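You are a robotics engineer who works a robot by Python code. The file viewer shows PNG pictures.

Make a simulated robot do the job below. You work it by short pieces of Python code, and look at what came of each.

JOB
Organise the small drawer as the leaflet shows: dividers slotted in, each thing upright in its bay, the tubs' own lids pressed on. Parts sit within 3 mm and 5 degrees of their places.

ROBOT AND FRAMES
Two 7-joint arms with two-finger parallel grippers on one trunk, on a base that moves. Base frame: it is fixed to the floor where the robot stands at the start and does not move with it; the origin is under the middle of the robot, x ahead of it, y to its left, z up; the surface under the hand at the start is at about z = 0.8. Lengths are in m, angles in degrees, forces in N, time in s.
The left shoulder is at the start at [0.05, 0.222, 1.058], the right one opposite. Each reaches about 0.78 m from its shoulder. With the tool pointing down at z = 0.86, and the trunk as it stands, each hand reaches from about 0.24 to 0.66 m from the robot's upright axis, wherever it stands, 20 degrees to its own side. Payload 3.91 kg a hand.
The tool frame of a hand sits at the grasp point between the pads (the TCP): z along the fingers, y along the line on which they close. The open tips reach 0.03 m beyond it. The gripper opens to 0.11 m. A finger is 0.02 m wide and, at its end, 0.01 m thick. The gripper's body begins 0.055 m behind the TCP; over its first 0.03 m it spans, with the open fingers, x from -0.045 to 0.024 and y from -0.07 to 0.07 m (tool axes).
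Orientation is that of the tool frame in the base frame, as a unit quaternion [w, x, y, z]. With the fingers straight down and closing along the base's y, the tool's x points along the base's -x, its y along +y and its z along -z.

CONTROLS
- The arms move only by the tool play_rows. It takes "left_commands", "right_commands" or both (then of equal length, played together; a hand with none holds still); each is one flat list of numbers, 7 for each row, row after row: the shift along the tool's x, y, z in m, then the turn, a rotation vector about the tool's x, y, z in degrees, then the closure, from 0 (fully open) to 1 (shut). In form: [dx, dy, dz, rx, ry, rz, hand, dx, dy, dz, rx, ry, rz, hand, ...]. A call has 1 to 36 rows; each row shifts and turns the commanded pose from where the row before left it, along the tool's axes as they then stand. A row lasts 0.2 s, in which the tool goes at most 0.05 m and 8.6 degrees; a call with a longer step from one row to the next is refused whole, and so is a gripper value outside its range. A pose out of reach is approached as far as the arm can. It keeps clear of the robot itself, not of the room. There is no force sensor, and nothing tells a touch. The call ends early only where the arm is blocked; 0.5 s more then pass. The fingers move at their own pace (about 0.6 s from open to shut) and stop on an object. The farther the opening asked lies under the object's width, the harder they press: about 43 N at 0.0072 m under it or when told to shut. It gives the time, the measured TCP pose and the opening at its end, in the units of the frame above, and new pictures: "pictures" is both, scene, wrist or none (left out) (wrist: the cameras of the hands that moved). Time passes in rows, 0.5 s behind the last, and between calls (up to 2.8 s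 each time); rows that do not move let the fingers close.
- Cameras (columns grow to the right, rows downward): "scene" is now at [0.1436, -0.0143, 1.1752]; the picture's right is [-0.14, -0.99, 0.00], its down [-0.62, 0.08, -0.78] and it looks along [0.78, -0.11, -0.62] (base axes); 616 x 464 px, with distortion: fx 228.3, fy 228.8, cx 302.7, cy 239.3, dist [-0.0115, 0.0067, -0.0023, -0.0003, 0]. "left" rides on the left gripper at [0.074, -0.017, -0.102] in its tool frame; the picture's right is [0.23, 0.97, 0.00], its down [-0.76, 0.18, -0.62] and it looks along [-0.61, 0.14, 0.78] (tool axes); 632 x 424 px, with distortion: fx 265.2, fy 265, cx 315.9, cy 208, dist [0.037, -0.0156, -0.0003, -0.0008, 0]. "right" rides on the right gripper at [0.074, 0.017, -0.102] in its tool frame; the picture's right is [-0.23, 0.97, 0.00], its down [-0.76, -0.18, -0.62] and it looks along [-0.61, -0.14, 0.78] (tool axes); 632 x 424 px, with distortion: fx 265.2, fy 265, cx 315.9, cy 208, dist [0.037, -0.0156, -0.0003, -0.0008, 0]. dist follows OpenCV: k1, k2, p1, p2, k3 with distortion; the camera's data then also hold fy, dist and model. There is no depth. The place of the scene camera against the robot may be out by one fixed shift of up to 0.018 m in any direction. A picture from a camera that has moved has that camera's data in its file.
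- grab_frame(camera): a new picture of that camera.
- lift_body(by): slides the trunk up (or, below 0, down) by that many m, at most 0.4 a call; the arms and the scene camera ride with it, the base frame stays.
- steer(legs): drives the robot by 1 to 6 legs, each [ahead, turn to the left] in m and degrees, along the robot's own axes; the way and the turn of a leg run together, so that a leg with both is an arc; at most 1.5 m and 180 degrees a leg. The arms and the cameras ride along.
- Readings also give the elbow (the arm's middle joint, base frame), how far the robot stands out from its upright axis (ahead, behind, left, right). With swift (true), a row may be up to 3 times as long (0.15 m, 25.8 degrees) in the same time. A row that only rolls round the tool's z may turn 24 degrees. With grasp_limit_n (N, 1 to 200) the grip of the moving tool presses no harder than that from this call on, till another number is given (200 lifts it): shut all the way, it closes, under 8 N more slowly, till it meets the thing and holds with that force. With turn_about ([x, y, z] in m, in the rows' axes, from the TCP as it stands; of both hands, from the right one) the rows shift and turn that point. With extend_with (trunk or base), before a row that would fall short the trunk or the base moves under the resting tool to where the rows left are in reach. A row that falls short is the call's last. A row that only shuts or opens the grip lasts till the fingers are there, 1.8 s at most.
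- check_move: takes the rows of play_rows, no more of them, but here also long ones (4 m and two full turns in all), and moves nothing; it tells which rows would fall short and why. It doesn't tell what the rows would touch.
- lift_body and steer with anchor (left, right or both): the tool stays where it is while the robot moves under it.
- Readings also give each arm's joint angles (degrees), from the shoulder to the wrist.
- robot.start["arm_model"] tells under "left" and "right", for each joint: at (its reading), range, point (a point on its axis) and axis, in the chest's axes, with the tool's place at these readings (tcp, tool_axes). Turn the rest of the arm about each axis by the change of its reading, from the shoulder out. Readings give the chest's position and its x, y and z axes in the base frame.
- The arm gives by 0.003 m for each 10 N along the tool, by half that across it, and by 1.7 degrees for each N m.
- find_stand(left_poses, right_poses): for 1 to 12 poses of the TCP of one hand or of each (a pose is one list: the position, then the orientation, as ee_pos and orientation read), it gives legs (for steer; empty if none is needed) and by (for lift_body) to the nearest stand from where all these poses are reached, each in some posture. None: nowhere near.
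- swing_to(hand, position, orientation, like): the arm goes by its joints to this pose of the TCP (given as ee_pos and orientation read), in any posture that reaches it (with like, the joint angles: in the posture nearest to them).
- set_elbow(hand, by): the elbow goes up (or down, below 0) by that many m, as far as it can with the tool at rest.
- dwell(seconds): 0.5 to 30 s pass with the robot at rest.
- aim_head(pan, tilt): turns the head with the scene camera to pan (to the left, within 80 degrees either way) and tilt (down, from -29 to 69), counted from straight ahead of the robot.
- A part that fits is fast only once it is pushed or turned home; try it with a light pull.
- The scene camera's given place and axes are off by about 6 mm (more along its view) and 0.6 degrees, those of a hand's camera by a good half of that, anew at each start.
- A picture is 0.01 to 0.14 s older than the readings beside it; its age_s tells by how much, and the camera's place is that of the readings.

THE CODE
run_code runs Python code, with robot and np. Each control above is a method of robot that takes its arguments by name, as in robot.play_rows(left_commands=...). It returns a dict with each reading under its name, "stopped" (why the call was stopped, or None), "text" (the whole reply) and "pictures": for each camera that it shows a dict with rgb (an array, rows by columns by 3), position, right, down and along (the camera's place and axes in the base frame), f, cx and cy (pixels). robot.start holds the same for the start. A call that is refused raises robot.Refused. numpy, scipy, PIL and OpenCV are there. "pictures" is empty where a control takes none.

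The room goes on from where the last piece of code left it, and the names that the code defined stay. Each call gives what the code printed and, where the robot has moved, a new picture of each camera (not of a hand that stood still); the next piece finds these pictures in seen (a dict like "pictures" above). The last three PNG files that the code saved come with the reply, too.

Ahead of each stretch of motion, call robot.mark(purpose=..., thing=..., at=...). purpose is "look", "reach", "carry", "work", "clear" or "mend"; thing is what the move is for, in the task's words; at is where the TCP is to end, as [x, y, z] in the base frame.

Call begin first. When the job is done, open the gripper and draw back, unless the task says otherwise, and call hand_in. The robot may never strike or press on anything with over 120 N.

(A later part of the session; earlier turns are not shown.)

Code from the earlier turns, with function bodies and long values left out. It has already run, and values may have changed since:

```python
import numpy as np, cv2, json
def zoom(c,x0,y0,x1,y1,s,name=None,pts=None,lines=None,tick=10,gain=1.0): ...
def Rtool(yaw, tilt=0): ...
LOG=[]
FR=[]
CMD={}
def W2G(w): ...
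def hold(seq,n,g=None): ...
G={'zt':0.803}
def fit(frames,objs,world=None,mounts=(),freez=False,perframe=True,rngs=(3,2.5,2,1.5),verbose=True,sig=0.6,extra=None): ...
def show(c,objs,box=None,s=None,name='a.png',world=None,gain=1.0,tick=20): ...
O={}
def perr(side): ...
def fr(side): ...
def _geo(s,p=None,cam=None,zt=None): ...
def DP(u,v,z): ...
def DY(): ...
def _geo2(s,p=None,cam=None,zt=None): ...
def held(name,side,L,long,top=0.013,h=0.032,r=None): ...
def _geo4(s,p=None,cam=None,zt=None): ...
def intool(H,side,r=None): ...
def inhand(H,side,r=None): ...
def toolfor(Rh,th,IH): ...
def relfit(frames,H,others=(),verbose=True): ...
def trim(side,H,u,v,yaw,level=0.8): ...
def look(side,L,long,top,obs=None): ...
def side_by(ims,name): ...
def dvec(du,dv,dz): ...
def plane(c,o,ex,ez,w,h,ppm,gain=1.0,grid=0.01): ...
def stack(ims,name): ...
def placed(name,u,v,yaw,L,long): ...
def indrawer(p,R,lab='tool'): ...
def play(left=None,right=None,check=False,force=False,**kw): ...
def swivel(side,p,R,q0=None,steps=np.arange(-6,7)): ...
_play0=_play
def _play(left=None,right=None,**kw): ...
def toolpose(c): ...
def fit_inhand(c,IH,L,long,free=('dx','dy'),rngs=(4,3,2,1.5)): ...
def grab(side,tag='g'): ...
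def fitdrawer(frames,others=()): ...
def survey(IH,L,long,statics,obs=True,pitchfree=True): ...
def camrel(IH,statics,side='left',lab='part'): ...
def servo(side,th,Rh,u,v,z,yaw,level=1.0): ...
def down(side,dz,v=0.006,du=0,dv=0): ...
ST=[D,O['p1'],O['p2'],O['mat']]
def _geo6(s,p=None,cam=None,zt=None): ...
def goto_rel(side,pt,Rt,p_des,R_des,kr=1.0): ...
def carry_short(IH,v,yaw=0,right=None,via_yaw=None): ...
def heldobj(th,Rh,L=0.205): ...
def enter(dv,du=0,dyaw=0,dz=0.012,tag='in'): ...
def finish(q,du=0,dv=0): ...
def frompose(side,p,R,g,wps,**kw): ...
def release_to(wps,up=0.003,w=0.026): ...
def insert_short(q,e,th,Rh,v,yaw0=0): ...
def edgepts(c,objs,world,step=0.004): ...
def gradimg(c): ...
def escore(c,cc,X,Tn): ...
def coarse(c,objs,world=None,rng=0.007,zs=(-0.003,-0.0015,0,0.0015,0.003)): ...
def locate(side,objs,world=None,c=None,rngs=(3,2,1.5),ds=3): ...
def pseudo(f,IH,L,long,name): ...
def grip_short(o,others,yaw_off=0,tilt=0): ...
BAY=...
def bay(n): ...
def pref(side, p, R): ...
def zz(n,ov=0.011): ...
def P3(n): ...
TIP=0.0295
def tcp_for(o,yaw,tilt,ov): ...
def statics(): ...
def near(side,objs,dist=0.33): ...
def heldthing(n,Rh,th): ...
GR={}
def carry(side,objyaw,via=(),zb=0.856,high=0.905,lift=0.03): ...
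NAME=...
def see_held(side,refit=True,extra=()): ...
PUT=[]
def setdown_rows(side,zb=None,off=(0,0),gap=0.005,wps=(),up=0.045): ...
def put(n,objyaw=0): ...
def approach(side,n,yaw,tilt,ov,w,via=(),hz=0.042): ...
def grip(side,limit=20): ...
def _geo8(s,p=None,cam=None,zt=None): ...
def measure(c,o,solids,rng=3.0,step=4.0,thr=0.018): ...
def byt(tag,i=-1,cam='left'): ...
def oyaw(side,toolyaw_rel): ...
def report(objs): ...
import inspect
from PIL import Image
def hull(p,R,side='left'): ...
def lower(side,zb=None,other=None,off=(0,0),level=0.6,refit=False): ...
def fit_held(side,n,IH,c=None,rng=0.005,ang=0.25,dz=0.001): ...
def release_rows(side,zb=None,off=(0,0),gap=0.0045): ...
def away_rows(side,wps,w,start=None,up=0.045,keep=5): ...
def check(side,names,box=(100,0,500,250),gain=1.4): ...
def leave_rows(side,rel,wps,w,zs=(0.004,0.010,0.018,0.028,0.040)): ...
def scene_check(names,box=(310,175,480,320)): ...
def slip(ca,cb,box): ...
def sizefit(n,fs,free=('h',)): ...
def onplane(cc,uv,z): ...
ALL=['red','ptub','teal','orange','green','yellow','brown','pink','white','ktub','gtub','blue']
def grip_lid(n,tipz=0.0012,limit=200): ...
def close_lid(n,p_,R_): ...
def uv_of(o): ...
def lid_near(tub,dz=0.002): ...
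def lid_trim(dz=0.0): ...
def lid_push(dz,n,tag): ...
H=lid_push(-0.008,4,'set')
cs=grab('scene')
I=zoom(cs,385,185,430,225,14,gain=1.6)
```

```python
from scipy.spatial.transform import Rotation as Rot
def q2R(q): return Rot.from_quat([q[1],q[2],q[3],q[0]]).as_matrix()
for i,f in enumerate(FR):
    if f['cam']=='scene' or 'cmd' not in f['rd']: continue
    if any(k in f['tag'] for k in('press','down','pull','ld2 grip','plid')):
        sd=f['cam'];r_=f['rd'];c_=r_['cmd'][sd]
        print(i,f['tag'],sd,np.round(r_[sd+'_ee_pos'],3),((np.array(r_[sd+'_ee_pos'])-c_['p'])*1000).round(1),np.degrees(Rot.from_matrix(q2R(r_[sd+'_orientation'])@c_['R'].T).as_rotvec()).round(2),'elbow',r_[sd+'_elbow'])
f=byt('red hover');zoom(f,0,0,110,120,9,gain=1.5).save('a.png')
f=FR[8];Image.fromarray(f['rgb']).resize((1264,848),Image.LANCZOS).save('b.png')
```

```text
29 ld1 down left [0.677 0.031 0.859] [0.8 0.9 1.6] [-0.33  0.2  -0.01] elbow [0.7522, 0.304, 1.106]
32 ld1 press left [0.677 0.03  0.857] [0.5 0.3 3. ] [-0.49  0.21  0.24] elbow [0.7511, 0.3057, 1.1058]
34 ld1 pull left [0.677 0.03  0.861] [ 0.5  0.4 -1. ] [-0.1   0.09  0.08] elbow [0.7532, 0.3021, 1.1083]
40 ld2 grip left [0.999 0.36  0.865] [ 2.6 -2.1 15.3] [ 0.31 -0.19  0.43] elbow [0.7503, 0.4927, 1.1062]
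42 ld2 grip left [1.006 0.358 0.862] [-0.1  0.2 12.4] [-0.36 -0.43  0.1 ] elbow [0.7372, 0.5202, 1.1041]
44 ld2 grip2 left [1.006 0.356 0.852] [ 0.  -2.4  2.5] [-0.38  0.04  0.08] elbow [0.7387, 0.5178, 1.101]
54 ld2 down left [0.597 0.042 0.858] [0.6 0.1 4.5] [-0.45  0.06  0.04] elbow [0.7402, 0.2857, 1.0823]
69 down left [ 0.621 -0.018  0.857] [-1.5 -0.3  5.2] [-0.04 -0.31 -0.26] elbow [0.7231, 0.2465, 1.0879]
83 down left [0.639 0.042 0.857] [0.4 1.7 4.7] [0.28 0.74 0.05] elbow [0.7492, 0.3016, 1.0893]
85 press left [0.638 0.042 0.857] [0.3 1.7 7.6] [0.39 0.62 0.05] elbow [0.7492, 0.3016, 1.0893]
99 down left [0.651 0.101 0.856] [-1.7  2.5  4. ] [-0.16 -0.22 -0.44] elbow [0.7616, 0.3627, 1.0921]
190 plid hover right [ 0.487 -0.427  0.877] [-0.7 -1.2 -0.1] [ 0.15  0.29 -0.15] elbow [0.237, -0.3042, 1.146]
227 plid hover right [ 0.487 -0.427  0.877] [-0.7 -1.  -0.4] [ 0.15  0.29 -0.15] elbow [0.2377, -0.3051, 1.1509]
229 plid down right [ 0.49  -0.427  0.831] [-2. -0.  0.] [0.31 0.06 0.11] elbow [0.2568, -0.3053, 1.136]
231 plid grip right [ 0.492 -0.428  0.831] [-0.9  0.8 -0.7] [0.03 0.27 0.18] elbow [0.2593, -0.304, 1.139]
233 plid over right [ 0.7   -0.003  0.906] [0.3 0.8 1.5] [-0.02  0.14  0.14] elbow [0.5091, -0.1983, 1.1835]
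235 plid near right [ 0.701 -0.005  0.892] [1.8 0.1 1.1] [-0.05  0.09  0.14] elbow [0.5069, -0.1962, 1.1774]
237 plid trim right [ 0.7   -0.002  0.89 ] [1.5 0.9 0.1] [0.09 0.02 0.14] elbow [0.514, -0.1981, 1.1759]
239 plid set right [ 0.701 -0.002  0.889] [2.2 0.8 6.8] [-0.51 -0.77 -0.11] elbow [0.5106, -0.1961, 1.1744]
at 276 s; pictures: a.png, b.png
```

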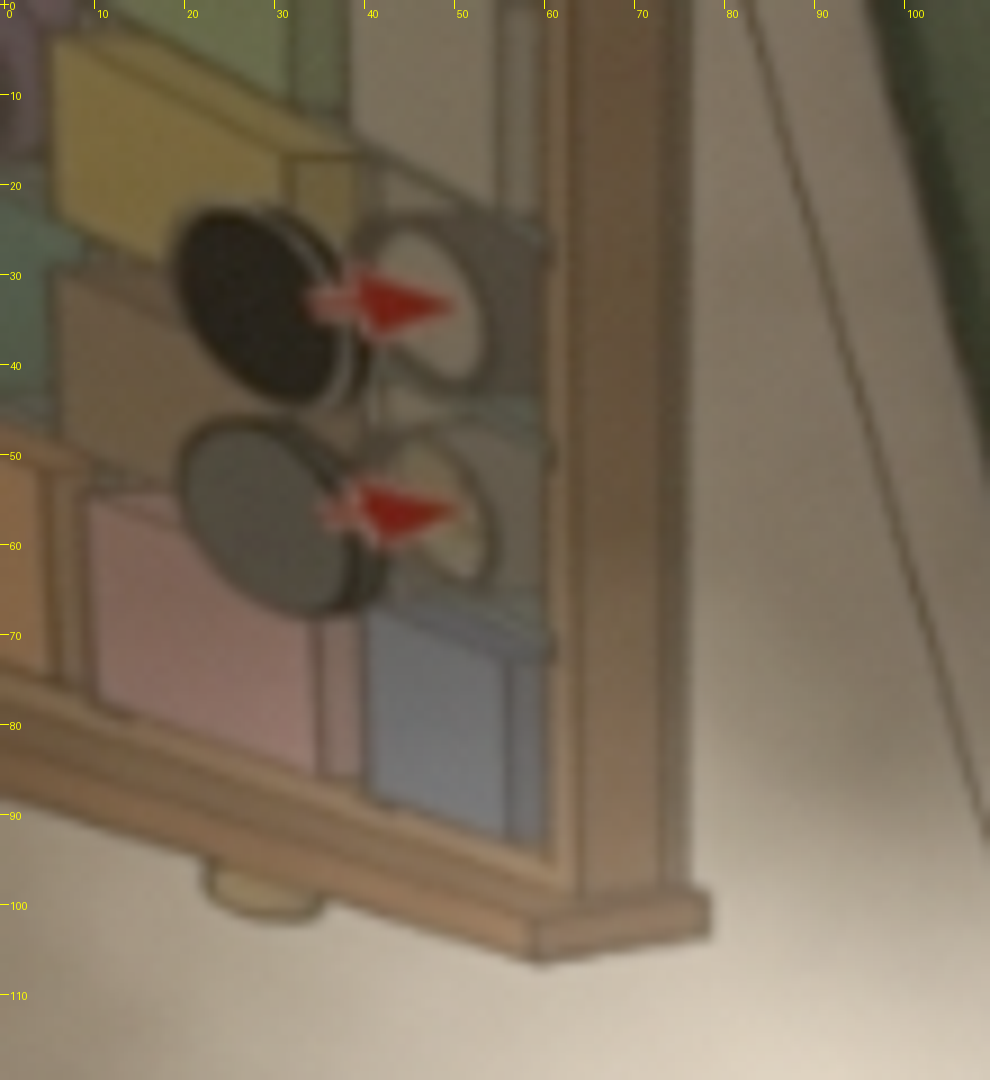

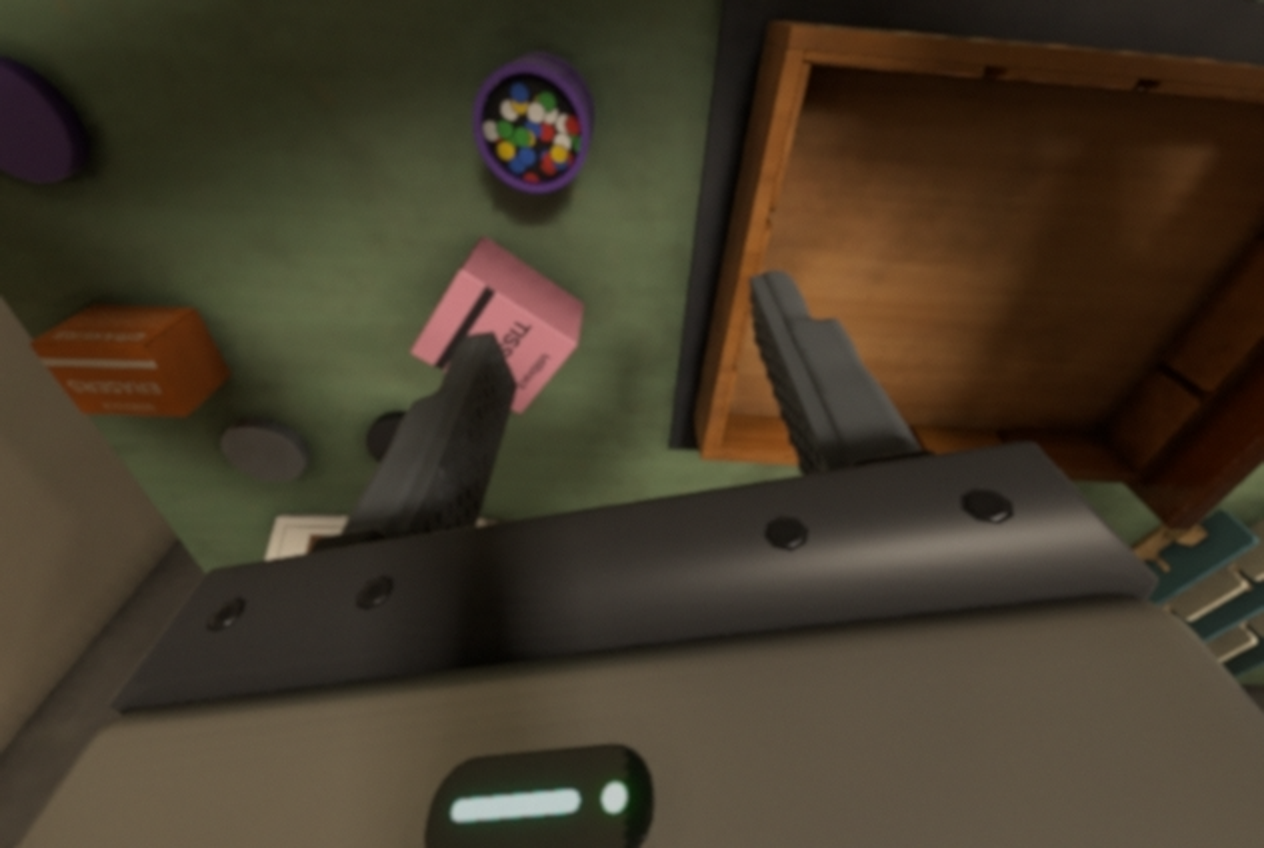

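```python
def lid_vs_tub(c,tub,lid,verbose=True):
    g=GR['right'];c['d']=c.get('d',np.zeros(6));pt,Rt=toolpose(c);IH=g['IH']
    H=heldthing(lid,Rt@IH[0],pt+Rt@IH[1]);H.prior.update(pitch=(H.p['pitch'],0.3),roll=(H.p['roll'],0.3),z=(H.p['z'],0.0005))
    o=O[tub];sv=dict(o.p);gg=dict(c);gg['world']=ST+PUT+[H]
    Ms=fit([gg],[o,H],perframe=False,rngs=(2,1.5),verbose=False)
    d=np.array([H.p['x']-o.p['x'],H.p['y']-o.p['y'],0]);dt=np.array([o.p['x']-sv['x'],o.p['y']-sv['y'],0]);dl=np.array([H.p['x'],H.p['y'],H.p['z']])-(pt+Rt@IH[1])
    print(c['tag'],'lid-tub in tool',(Rt.T@d*1000).round(2)[:2],'tub moved',(Rt.T@dt*1000).round(2)[:2],'lid moved',(Rt.T@dl*1000).round(2),[(M['o'].name,len(M['r']),np.median(abs(M['r'])).round(2)) for M in Ms])
    o.p.update(sv);return d
for t in('plid over','plid near','plid trim','plid set'): lid_vs_tub(byt(t,cam='right'),'ptub','plid')
pt,Rt=toolpose(fr('right'));print('tool y in base',Rt[:,1].round(2))
# average several fresh frames for a cleaner view
acc=np.mean([grab('right')['rgb'].astype(float) for _ in range(6)],0);c=dict(fr('right'));c['rgb']=acc.clip(0,255).astype(np.uint8)
zoom(c,255,90,375,170,11,gain=2.4).save('a.png')
```

```text
plid over lid-tub in tool [ 0.31 -1.95] tub moved [0.26 0.68] lid moved [-0.08  0.06 -0.  ] [('ptub', 27, np.float64(0.48)), ('hplid', 26, np.float64(0.31))]
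plid near lid-tub in tool [-0.57  0.89] tub moved [-0.05  0.86] lid moved [-0.37  0.06 -0.01] [('ptub', 13, np.float64(0.32)), ('hplid', 25, np.float64(0.27))]
plid trim lid-tub in tool [-0.18 -1.12] tub moved [-0.22  0.6 ] lid moved [-0.32 -0.03 -0.01] [('ptub', 8, np.float64(0.3)), ('hplid', 24, np.float64(0.32))]
plid set lid-tub in tool [ 0.57 -1.1 ] tub moved [0.07 0.81] lid moved [ 0.05 -0.06 -0.07] [('ptub', 10, np.float64(0.22)), ('hplid', 21, np.float64(0.36))]
tool y in base [ 0.57 -0.82  0.02]
at 276 s; pictures: a.png
```

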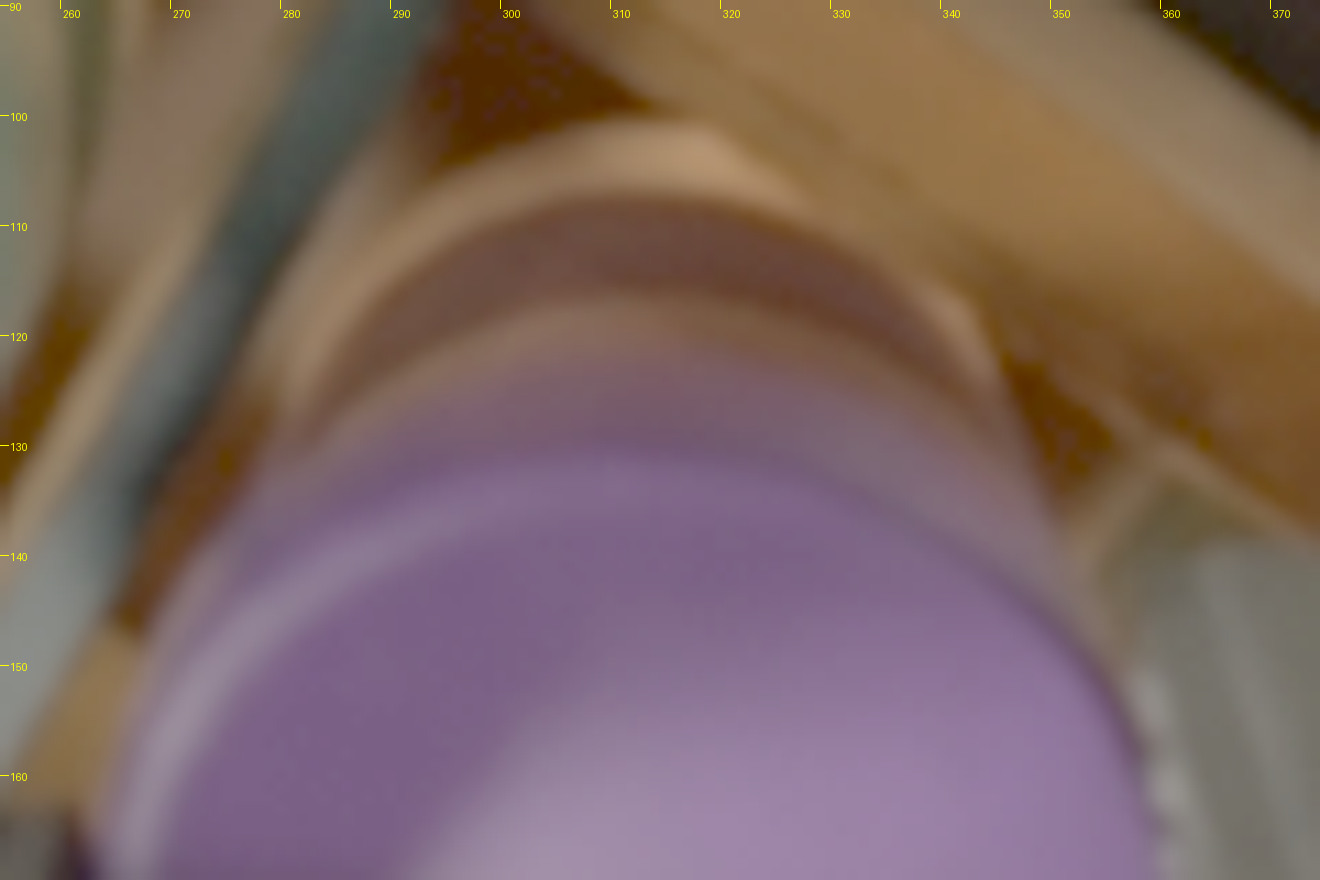

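```python
o=O['ptub'];sh=Rt@np.array([0,0.00075,0]);o.p['x']+=sh[0];o.p['y']+=sh[1];GR['right']['uv']=uv_of(o)
c=CMD['right'];p1=c['p']+[0,0,0.0075];d=Rt@np.array([0.0,0.0011,0]);d[2]=0
robot.mark(purpose="mend",thing=NAME['plid'],at=list(p1))
r=play(right=[(p1,c['R'],1.0),(p1+d,c['R'],1.0)],tag='plid eased');perr('right')
H=see_held('right',refit=False);d=lid_vs_tub(fr('right'),'ptub','plid')
```

```text
plid eased rows 2 t 276.3 stopped None {"right joints allow a turn about the tool's z of": [160.0, -180.0]} chest [0.3303, 0.2141, 1.1377]
   right [0.7021, -0.0031, 0.8899] err [2.8 1.1 0. ] [-0.16  0.06  0.14] w 0.0522 q [98.9, 18.0, -111.8, 95.5, -83.0, 70.6, 15.1]
  fused err right [1.4 0.5 0.3] [-0.15  0.03  0.05]
  locate n 487 med 0.49 d [-1.4 -0.   0.3] [ 0.14 -0.    0.02]
   plid base in drawer: u,v,z [ 70.4 -31.4 859.1] yaw,pitch,roll [12.27 -0.08 -0.06]
   off bay centre (mm) [-0.3  1.3]
   lowest tip over base 1.3
plid eased lid-tub in tool [ 0.59 -1.2 ] tub moved [ 0.25 -0.25] lid moved [ 0.05 -0.35 -0.1 ] [('ptub', 13, np.float64(0.21)), ('hplid', 26, np.float64(0.26))]
at 276 s; pictures: scene
```

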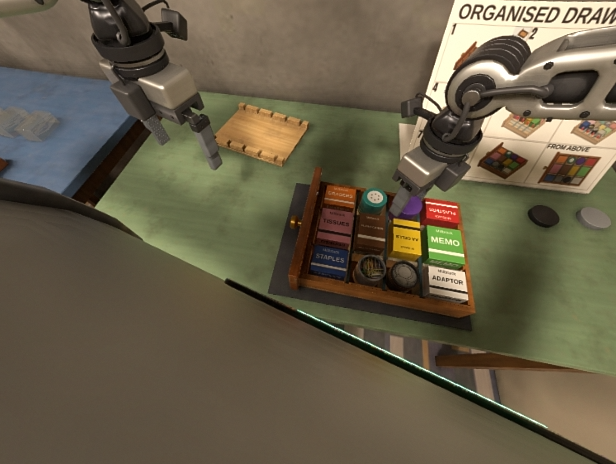

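```python
def fresh(tag,n=4):
    fs=[grab('right',tag) for _ in range(n)];c=fs[-1];c['rgb']=np.mean([f['rgb'].astype(float) for f in fs[1:]],0).round().astype(np.uint8);FR.append(c);return c
c=fresh('plid eased2');H=see_held('right',refit=False);d=lid_vs_tub(c,'ptub','plid')
show(c,[H,O['ptub']],world=ST+PUT+[H],box=(250,85,380,225),name='a.png',gain=2.2)
```

```text
locate n 505 med 0.51 d [-1.4  0.   0.3] [ 0.16 -0.01  0.04]
   plid base in drawer: u,v,z [ 70.5 -31.3 859.1] yaw,pitch,roll [12.26 -0.09 -0.06]
   off bay centre (mm) [-0.2  1.4]
   lowest tip over base 1.3
plid eased2 lid-tub in tool [ 0.41 -1.14] tub moved [ 0.34 -0.25] lid moved [-0.14 -0.31 -0.03] [('ptub', 13, np.float64(0.15)), ('hplid', 23, np.float64(0.27))]
at 276 s; pictures: a.png
```

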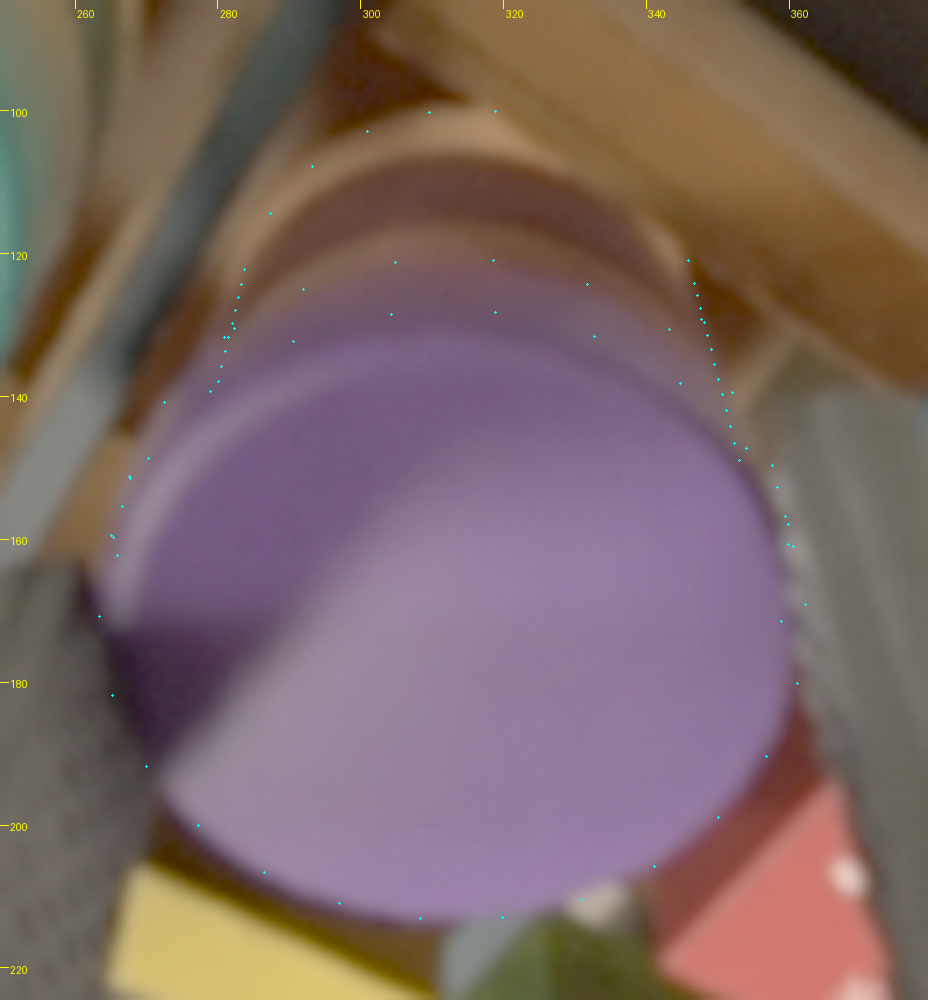

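```python
def lid_nudge(d,tub,dz=0.0):
    c=CMD['right'];p1=c['p']-np.r_[d[:2],0]+[0,0,dz];n=GR['right']['n']
    r=play(right=[(p1,c['R'],1.0)],tag=n+' nudge');perr('right');c=fresh(n+' nudge2');H=see_held('right',refit=False)
    return H,lid_vs_tub(c,tub,n)
H,d=lid_nudge(d,'ptub')
```

```text
plid nudge rows 1 t 276.7 stopped None {"right joints allow a turn about the tool's z of": [160.0, -180.0]} chest [0.3304, 0.214, 1.1378]
   right [0.7003, -0.004, 0.8898] err [ 0.7  1.4 -0.1] [-0.16  0.06  0.14] w 0.0522 q [98.9, 18.1, -111.8, 95.5, -83.0, 70.6, 14.9]
  fused err right [0.8 0.8 0.4] [-0.11  0.02  0.12]
  locate n 504 med 0.51 d [-1.7  0.6  1.2] [ 0.12 -0.04  0.08]
   plid base in drawer: u,v,z [ 70.8 -32.2 859. ] yaw,pitch,roll [12.35 -0.08  0.  ]
   off bay centre (mm) [0.  0.5]
   lowest tip over base 1.3
plid nudge2 lid-tub in tool [ 0.16 -0.25] tub moved [ 0.24 -0.16] lid moved [-0.02 -0.09 -0.15] [('ptub', 13, np.float64(0.18)), ('hplid', 20, np.float64(0.42))]
at 277 s; pictures: scene
```

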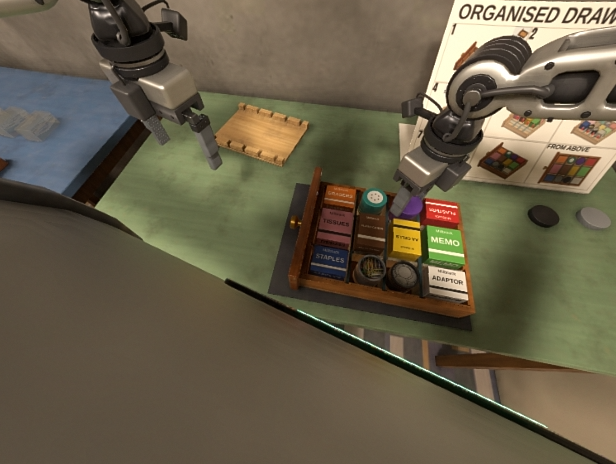

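```python
robot.mark(purpose="work",thing=NAME['plid'],at=list(CMD['right']['p']-[0,0,0.007]))
CMD['right']['p']=CMD['right']['p']
H=lid_push(-0.005,3,'set2');d=lid_vs_tub(fr('right'),'ptub','plid')
```

```text
plid set2 rows 3 t 277.6 stopped None {"right joints allow a turn about the tool's z of": [160.0, -180.0]} chest [0.3303, 0.214, 1.1379]
   right [0.7002, -0.005, 0.8852] err [0.6 0.4 0.3] [-0.16  0.06  0.14] w 0.0522 q [98.3, 18.1, -112.2, 95.3, -83.5, 70.1, 14.9]
  fused err right [0.7 0.3 0.3] [-0.14  0.05  0.08]
  locate n 511 med 0.47 d [-0.7  1.1  1.2] [ 0.19 -0.06  0.03]
   plid base in drawer: u,v,z [ 70.9 -33.1 853.8] yaw,pitch,roll [12.28 -0.06  0.03]
   off bay centre (mm) [ 0.1 -0.4]
   lowest tip over base 1.3
   asked -5.0 went -5.2
plid set2 lid-tub in tool [ 0.38 -0.4 ] tub moved [-0.59  0.75] lid moved [ 0.01 -0.06 -0.14] [('ptub', 11, np.float64(0.11)), ('hplid', 24, np.float64(0.4))]
at 278 s; pictures: scene, right
```

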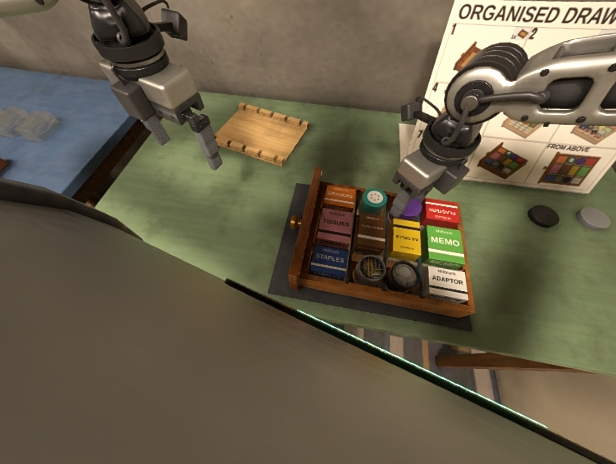

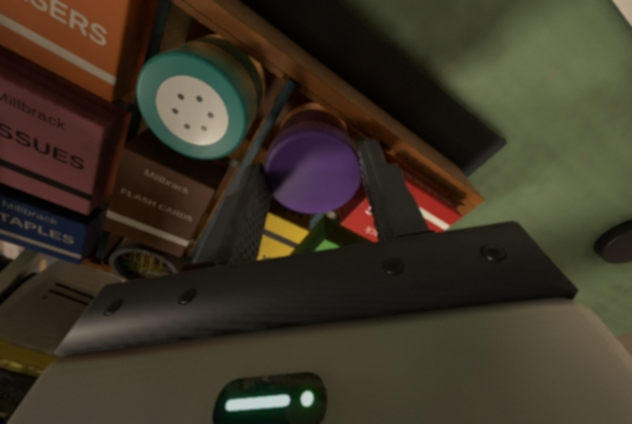

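```python
H=lid_push(-0.008,4,'press');d=lid_vs_tub(fr('right'),'ptub','plid')
show(fr('right'),ST+PUT+[H],box=(230,70,410,230),name='a.png',gain=1.8)
```

```text
plid press rows 4 t 278.6 stopped None {"right joints allow a turn about the tool's z of": [160.0, -180.0]} chest [0.329, 0.2146, 1.1365]
   right [0.7022, -0.003, 0.8834] err [2.6 2.4 6.5] [-0.02 -0.02  0.14] w 0.0522 q [98.0, 18.0, -112.2, 94.9, -83.6, 70.0, 14.6]
  fused err right [1.9 1.1 7.1] [0.   0.01 0.1 ]
  locate n 451 med 0.48 d [-1.6  0.5  1.6] [ 0.19 -0.02  0.13]
   plid base in drawer: u,v,z [ 71.  -32.7 852.5] yaw,pitch,roll [12.26 -0.11  0.07]
   off bay centre (mm) [ 0.3 -0. ]
   lowest tip over base 1.3
   asked -8.0 went -1.3
plid press lid-tub in tool [ 0.08 -0.47] tub moved [-0.52  0.75] lid moved [-0.64  0.04 -0.06] [('ptub', 9, np.float64(0.09)), ('hplid', 23, np.float64(0.4))]
at 279 s; pictures: scene, a.png
```

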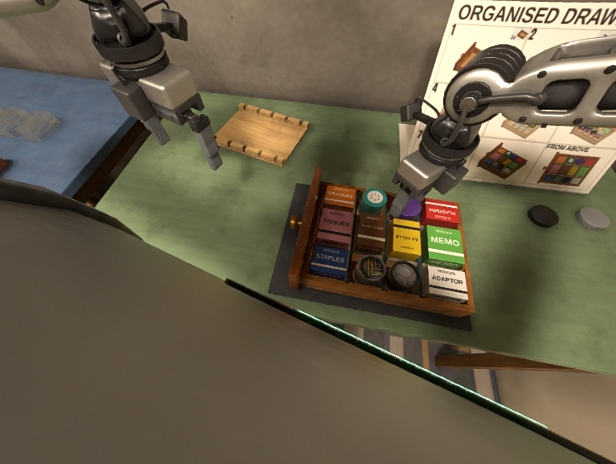

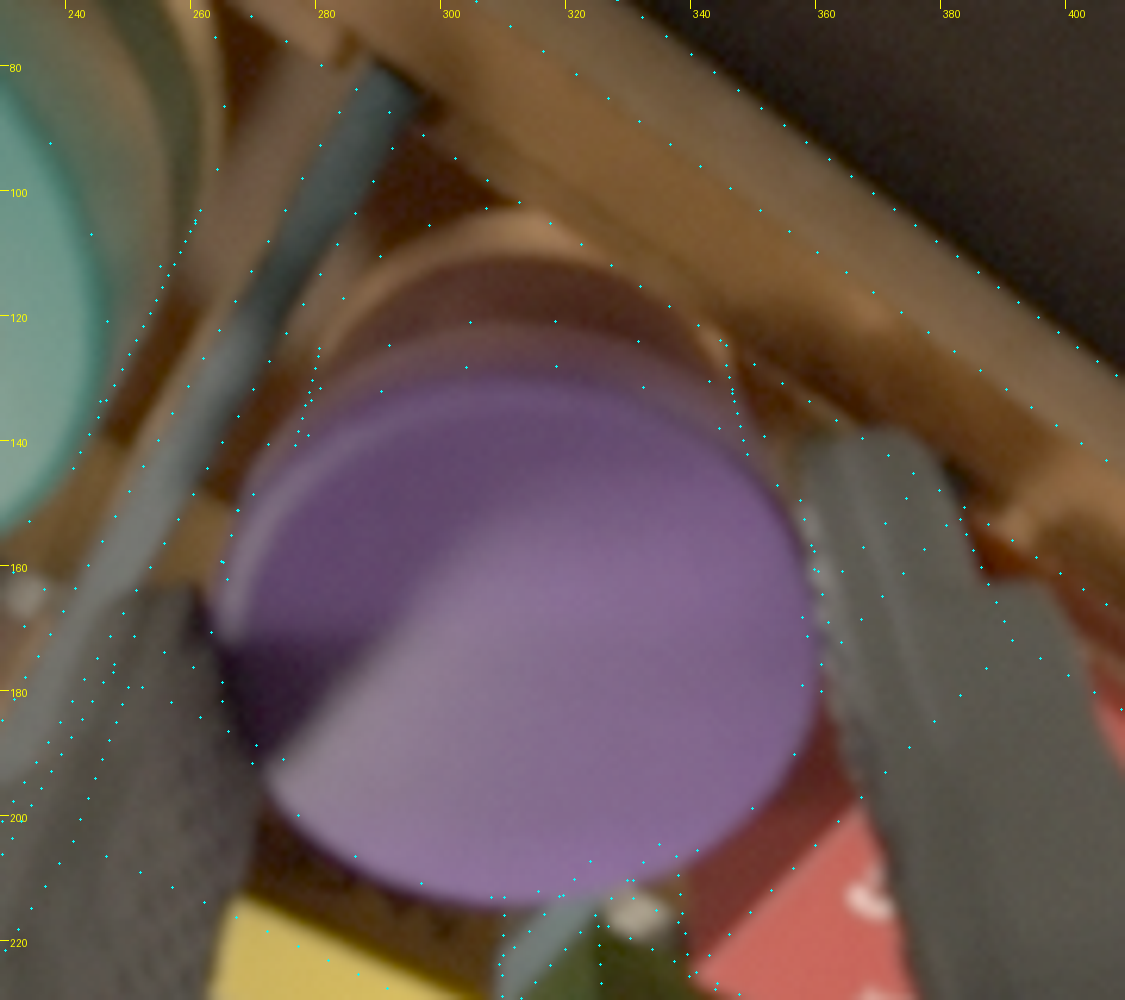

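```python
H=lid_push(-0.004,2,'press2')
```

```text
plid press2 rows 2 t 279.2 stopped None {"right joints allow a turn about the tool's z of": [160.0, -180.0]} chest [0.3285, 0.2146, 1.1365]
   right [0.7024, -0.0027, 0.8833] err [ 2.8  2.7 10.4] [-0.27  0.02  0.14] w 0.0522 q [97.9, 17.8, -112.2, 94.8, -83.7, 70.1, 14.7]
  fused err right [ 2.   1.4 11. ] [-0.19 -0.01  0.09]
  locate n 425 med 0.44 d [-1.5  0.6  1.5] [ 0.19 -0.02  0.13]
   plid base in drawer: u,v,z [ 71.2 -32.4 852.4] yaw,pitch,roll [12.24 -0.18 -0.06]
   off bay centre (mm) [0.5 0.3]
   lowest tip over base 1.2
   asked -4.0 went -0.1
at 279 s; pictures: scene
```

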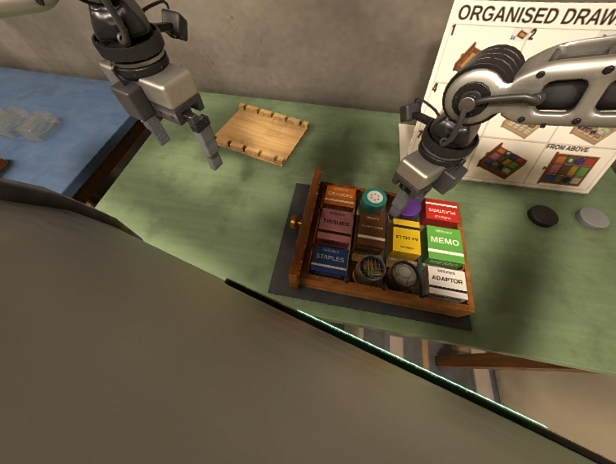

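```python
def lid_pull(unload,lift=0.0045,shift=(0,0)):
    c=CMD['right'];p0=c['p'].copy();n=GR['right']['n'];a=fr('right');sh=dvec(shift[0],shift[1],0)
    s=[(p0+[0,0,unload*0.6],c['R'],1.0),(p0+[0,0,unload],c['R'],1.0),(p0+[0,0,unload+lift*0.6],c['R'],1.0),(p0+[0,0,unload+lift]+sh,c['R'],1.0)]
    r=play(right=s,tag=n+' pull');perr('right');b=fresh(n+' pull2');H=see_held('right',refit=False)
    I=Image.new('RGB',(1440,760));I.paste(zoom(a,255,80,375,200,6,gain=2.2),(0,0));I.paste(zoom(b,255,80,375,200,6,gain=2.2),(720,0));I.save('a.png');return a,b
a,b=lid_pull(0.0106,shift=(0.0003,0.0017))
print('tub band in the hand picture',slip(a,b,(298,107,326,122)),'far wall',slip(a,b,(340,80,400,125)))
```

```text
plid pull rows 4 t 280.3 stopped None {"right joints allow a turn about the tool's z of": [160.0, -180.0]} chest [0.3304, 0.2143, 1.138]
   right [0.7019, -0.0049, 0.8879] err [ 1.6 -1.1 -0.1] [-0.16  0.06  0.14] w 0.0522 q [98.5, 18.2, -111.8, 95.3, -83.3, 70.6, 14.8]
  fused err right [ 1.2 -1.2 -0.2] [-0.12  0.04  0.1 ]
  locate n 485 med 0.5 d [-1.   1.3  0.6] [ 0.11 -0.01  0.09]
   plid base in drawer: u,v,z [ 71.4 -32.9 856.8] yaw,pitch,roll [12.31 -0.04 -0.03]
   off bay centre (mm) [ 0.7 -0.2]
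   lowest tip over base 1.3
tub band in the hand picture (0.25, -0.25, 0.98) far wall (-4.5, -4.5, 0.94)
at 280 s; pictures: scene, right, a.png
```

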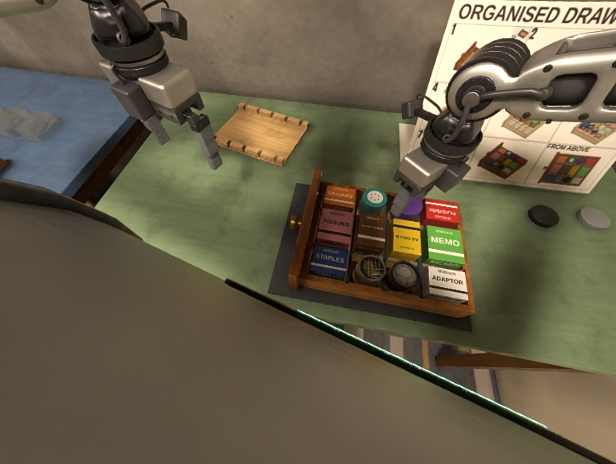

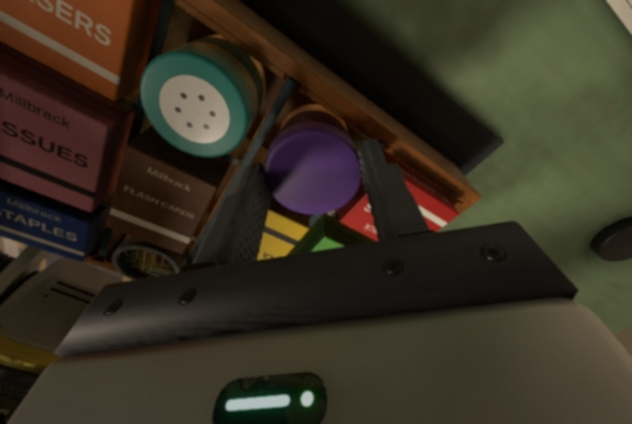

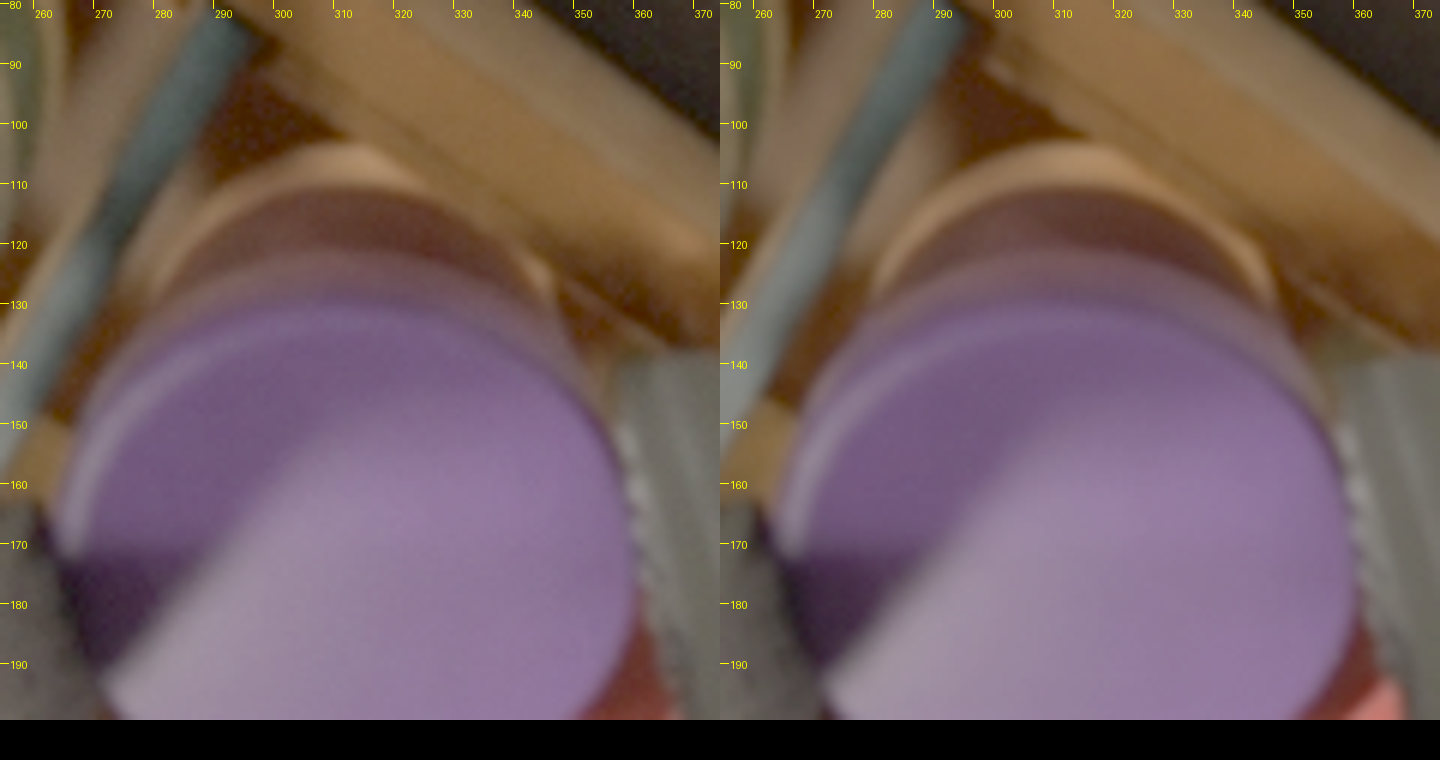

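```python
def lid_setdown(uv,zb):
    g=GR['right'];g['uv']=uv;d=np.array(uv)-g['q'][:2];c=CMD['right'];p1=c['p']+dvec(d[0],d[1],-0.001);p2=c['p']+dvec(d[0],d[1],zb-g['q'][2])
    r=play(right=[(p1,c['R'],1.0),(p1,c['R'],1.0),(p2,c['R'],1.0)],tag=g['n']+' back');perr('right');fresh(g['n']+' back2');return see_held('right',refit=False)
u,v=bay('ptub')
H=lid_setdown((u+0.0006,v+0.0007),0.8530)
```

```text
plid back rows 3 t 281.3 stopped None {"right joints allow a turn about the tool's z of": [160.0, -180.0]} chest [0.3304, 0.2142, 1.1381]
   right [0.7017, -0.0021, 0.8848] err [ 0.8 -0.6  0.6] [-0.13 -0.05  0.14] w 0.0522 q [98.0, 17.7, -111.9, 95.1, -83.7, 70.2, 15.2]
  fused err right [ 1.1 -0.4  0.5] [-0.02 -0.01  0.16]
  locate n 421 med 0.41 d [-1.   1.7  1.7] [0.13 0.05 0.17]
   plid base in drawer: u,v,z [ 71.  -29.9 853.1] yaw,pitch,roll [12.4  -0.09  0.03]
   off bay centre (mm) [-0.5  0.7]
   lowest tip over base 1.3
at 281 s; pictures: scene, right
```

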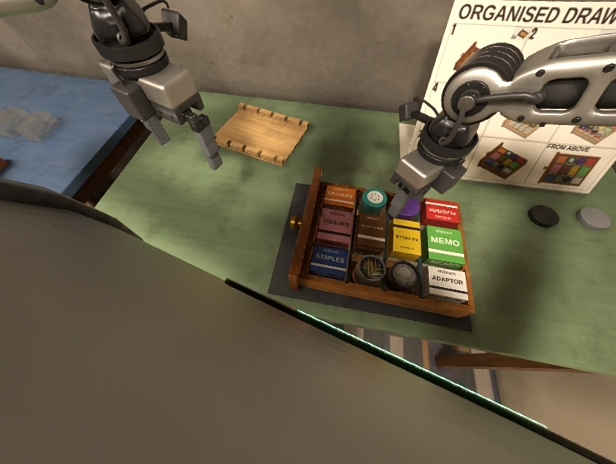

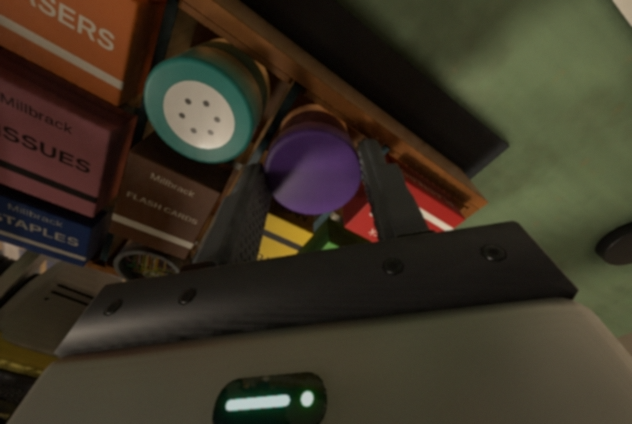

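```python
def put_lid(n,tub):
    g=GR['right'];q=DP(g['q'][0],g['q'][1],0);O[tub].p.update(x=q[0],y=q[1]);o=O[n];o.p.update(x=q[0],y=q[1],z0=0.8525);o.fixed=set(o.p)-{'x','y'};o.prior={};PUT.append(o)
c=CMD['right'];rel=[(c['p']-[0,0,0.0004],c['R'],W2G(0.0562))]*2
wp,pgl=approach('right','klid',-59.3,0,0.008,0.068,via=[dict(p=[0.69,-0.15,0.93],R=Rtool(-108))],hz=0.045)
s=hold(leave_rows('right',rel,wp,0.068,zs=(0.004,0.010,0.018,0.028,0.038)),1);print(len(s))
robot.mark(purpose="clear",thing=NAME['plid'],at=list(s[-1][0]))
r=play(right=s,tag='klid hover');perr('right');put_lid('plid','ptub')
O['ktub'].p.update(dict(zip('xy',DP(*(np.array(bay('ktub'))+[-0.0005,0.0004]),0)[:2])))
BAY['plid']=BAY['ptub']
scene_check(ALL+['plid'])
c=fresh('klid hover2');locate('right',[O['klid'],O['glid']],statics()+PUT)
show(c,[O['klid'],O['glid']],name='a.png',gain=2.0)
```

```text
20
klid hover rows 20 t 285.7 stopped None {"right joints allow a turn about the tool's z of": [310.0, -40.0]} chest [0.3305, 0.2138, 1.14]
   right [0.7085, -0.3239, 0.877] err [0.5 2.8 0.5] [ 0.11  0.2  -0.19] w 0.068 q [89.6, 37.6, -106.8, 55.3, -80.3, 76.1, -129.0]
  fused err right [ 0.4  2.1 -0.3] [ 0.1   0.17 -0.18]
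  locate n 494 med 0.18 d [-0.1 -0.4  0.3] [0.04 0.02 0.02]
   red off [ 2.1 -0.1] yaw 0.43
   ptub off [-1.1  2. ] yaw 
   teal off [-0.   1.5] yaw 
   orange off [ 0.6 -0.3] yaw -0.31
   green off [-0.7 -0.3] yaw 0.41
   yellow off [-0.6  0.6] yaw 0.39
   brown off [0.3 1.1] yaw 0.53
   pink off [ 0.8 -1.5] yaw 0.03
   white off [ 0.2 -0.8] yaw 0.61
   ktub off [0.3 1. ] yaw 
   gtub off [ 0.5 -4.8] yaw 
   blue off [ 0.3 -0.6] yaw 0.33
   plid off [-0.1  0.9] yaw 
  locate n 44 med 0.24 d [-1.3 -0.2 -1.1] [ 0.   -0.03 -0.03]
at 286 s; pictures: scene, right, b.png, a.png
```

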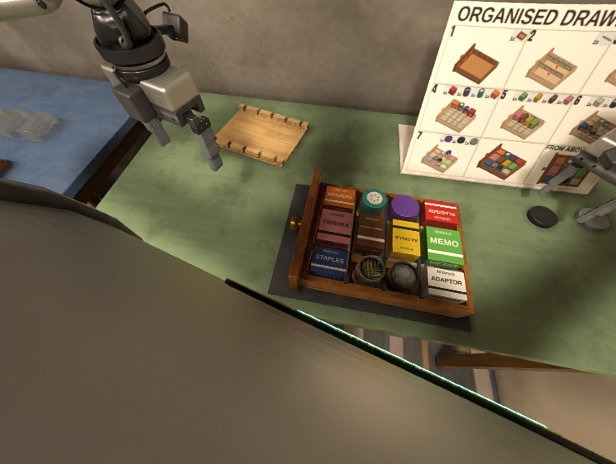

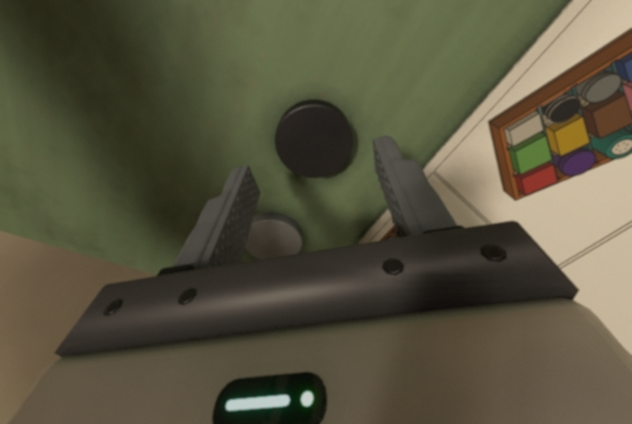

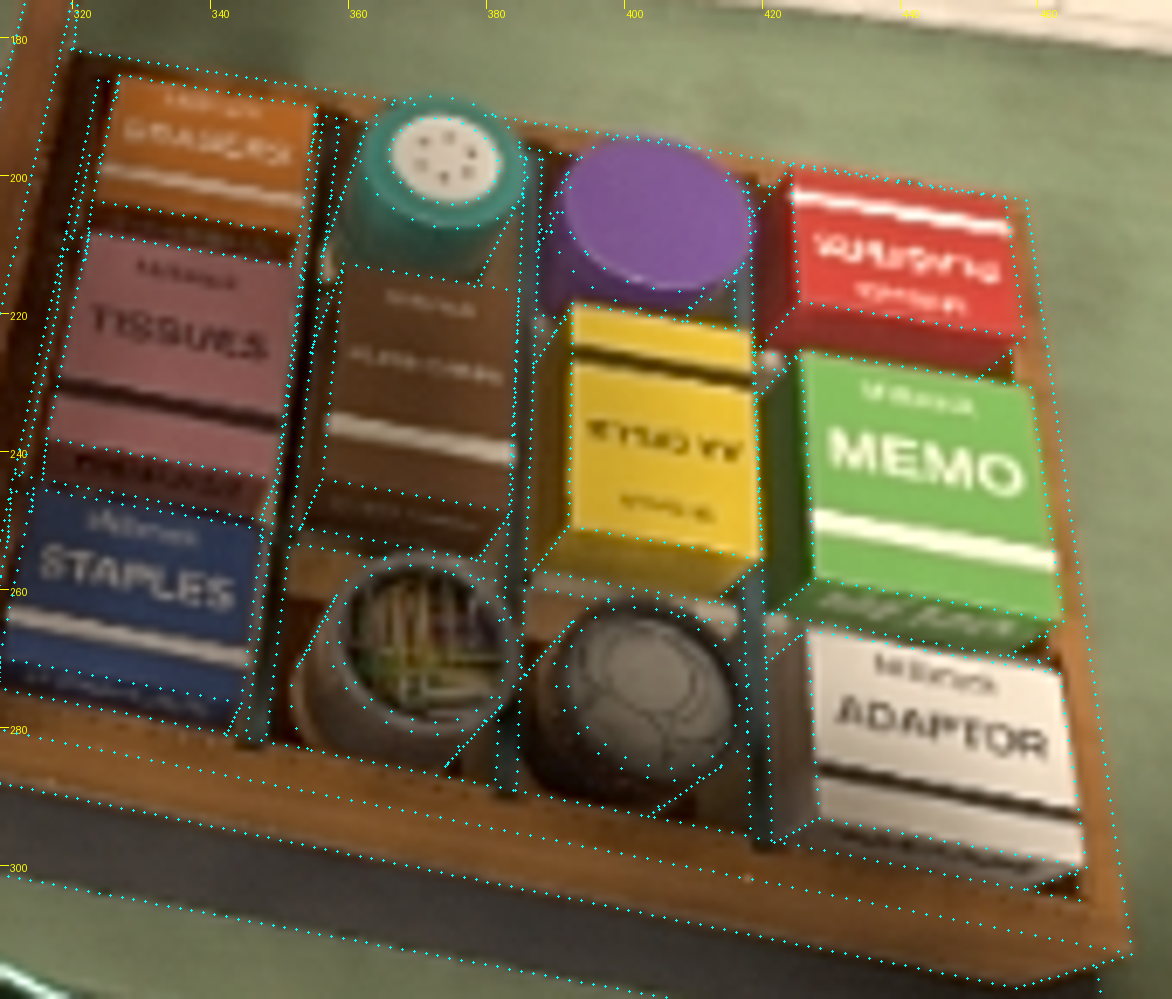

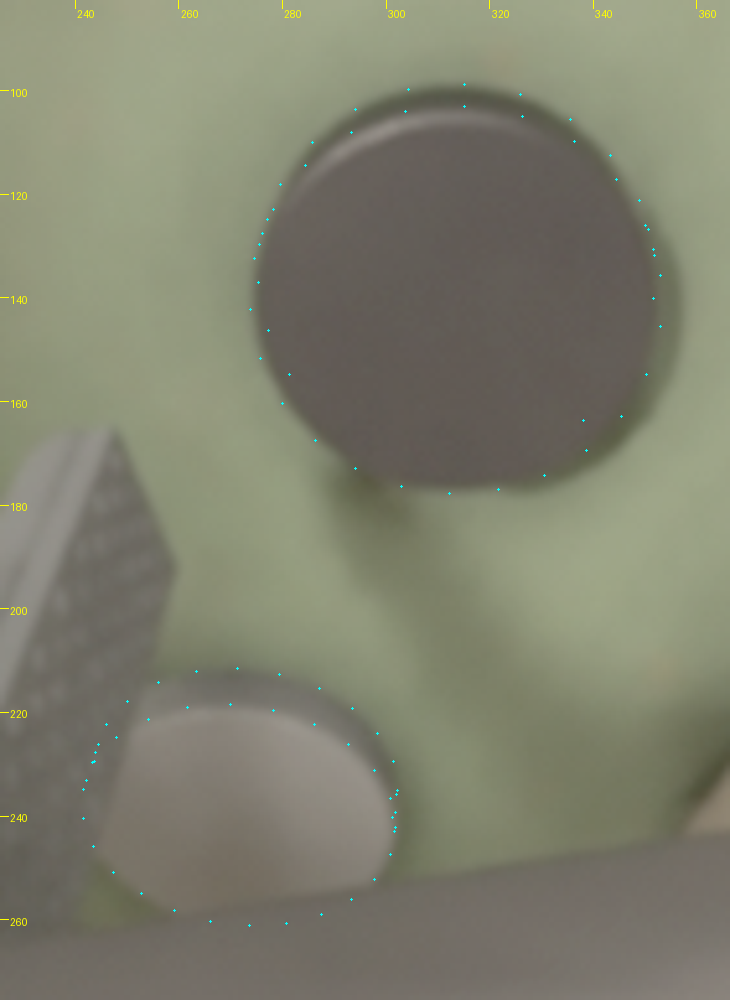

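```python
O['klid'].p['h']=0.009;O['glid'].p['h']=0.009;O['klid'].p['r']=O['glid'].p['r']=0.0266
locate('right',[O['klid'],O['glid']],statics()+PUT)
p_,R_=grip_lid('klid',tipz=0.0015)
locate('right',[O['klid']],statics()+PUT)
pt,Rt=toolpose(fr('right'));print('to go',((p_-pt)*1000).round(1),'tip over table (reading)',(LOG[-1]['right_ee_pos'][2]-TIP-G['zt'])*1000,'by camera',(pt[2]-TIP-G['zt'])*1000)
show(fr('right'),[O['klid']],box=(230,90,410,240),name='a.png',gain=2.0)
```

```text
locate n 46 med 0.21 d [-1.2 -0.1 -0.5] [-0.   -0.02 -0.03]
klid down rows 4 t 287.0 stopped None {"right joints allow a turn about the tool's z of": [310.0, -40.0]} chest [0.3304, 0.2138, 1.14]
   right [0.7093, -0.329, 0.8324] err [ 0.3 -0.9 -0.8] [0.   0.04 0.1 ] w 0.068 q [84.5, 35.6, -106.6, 50.8, -80.7, 71.8, -131.4]
  fused err right [ 0.6 -0.2 -0.3] [0.02 0.03 0.09]
  locate n 25 med 0.25 d [-2.3  0.3 -0.1] [-0.01 -0.06 -0.01]
to go [ 0.3  1.8 -1.2] tip over table (reading) 1.5366241180800877 by camera 2.6974861546154028
at 287 s; pictures: scene, right, a.png
```

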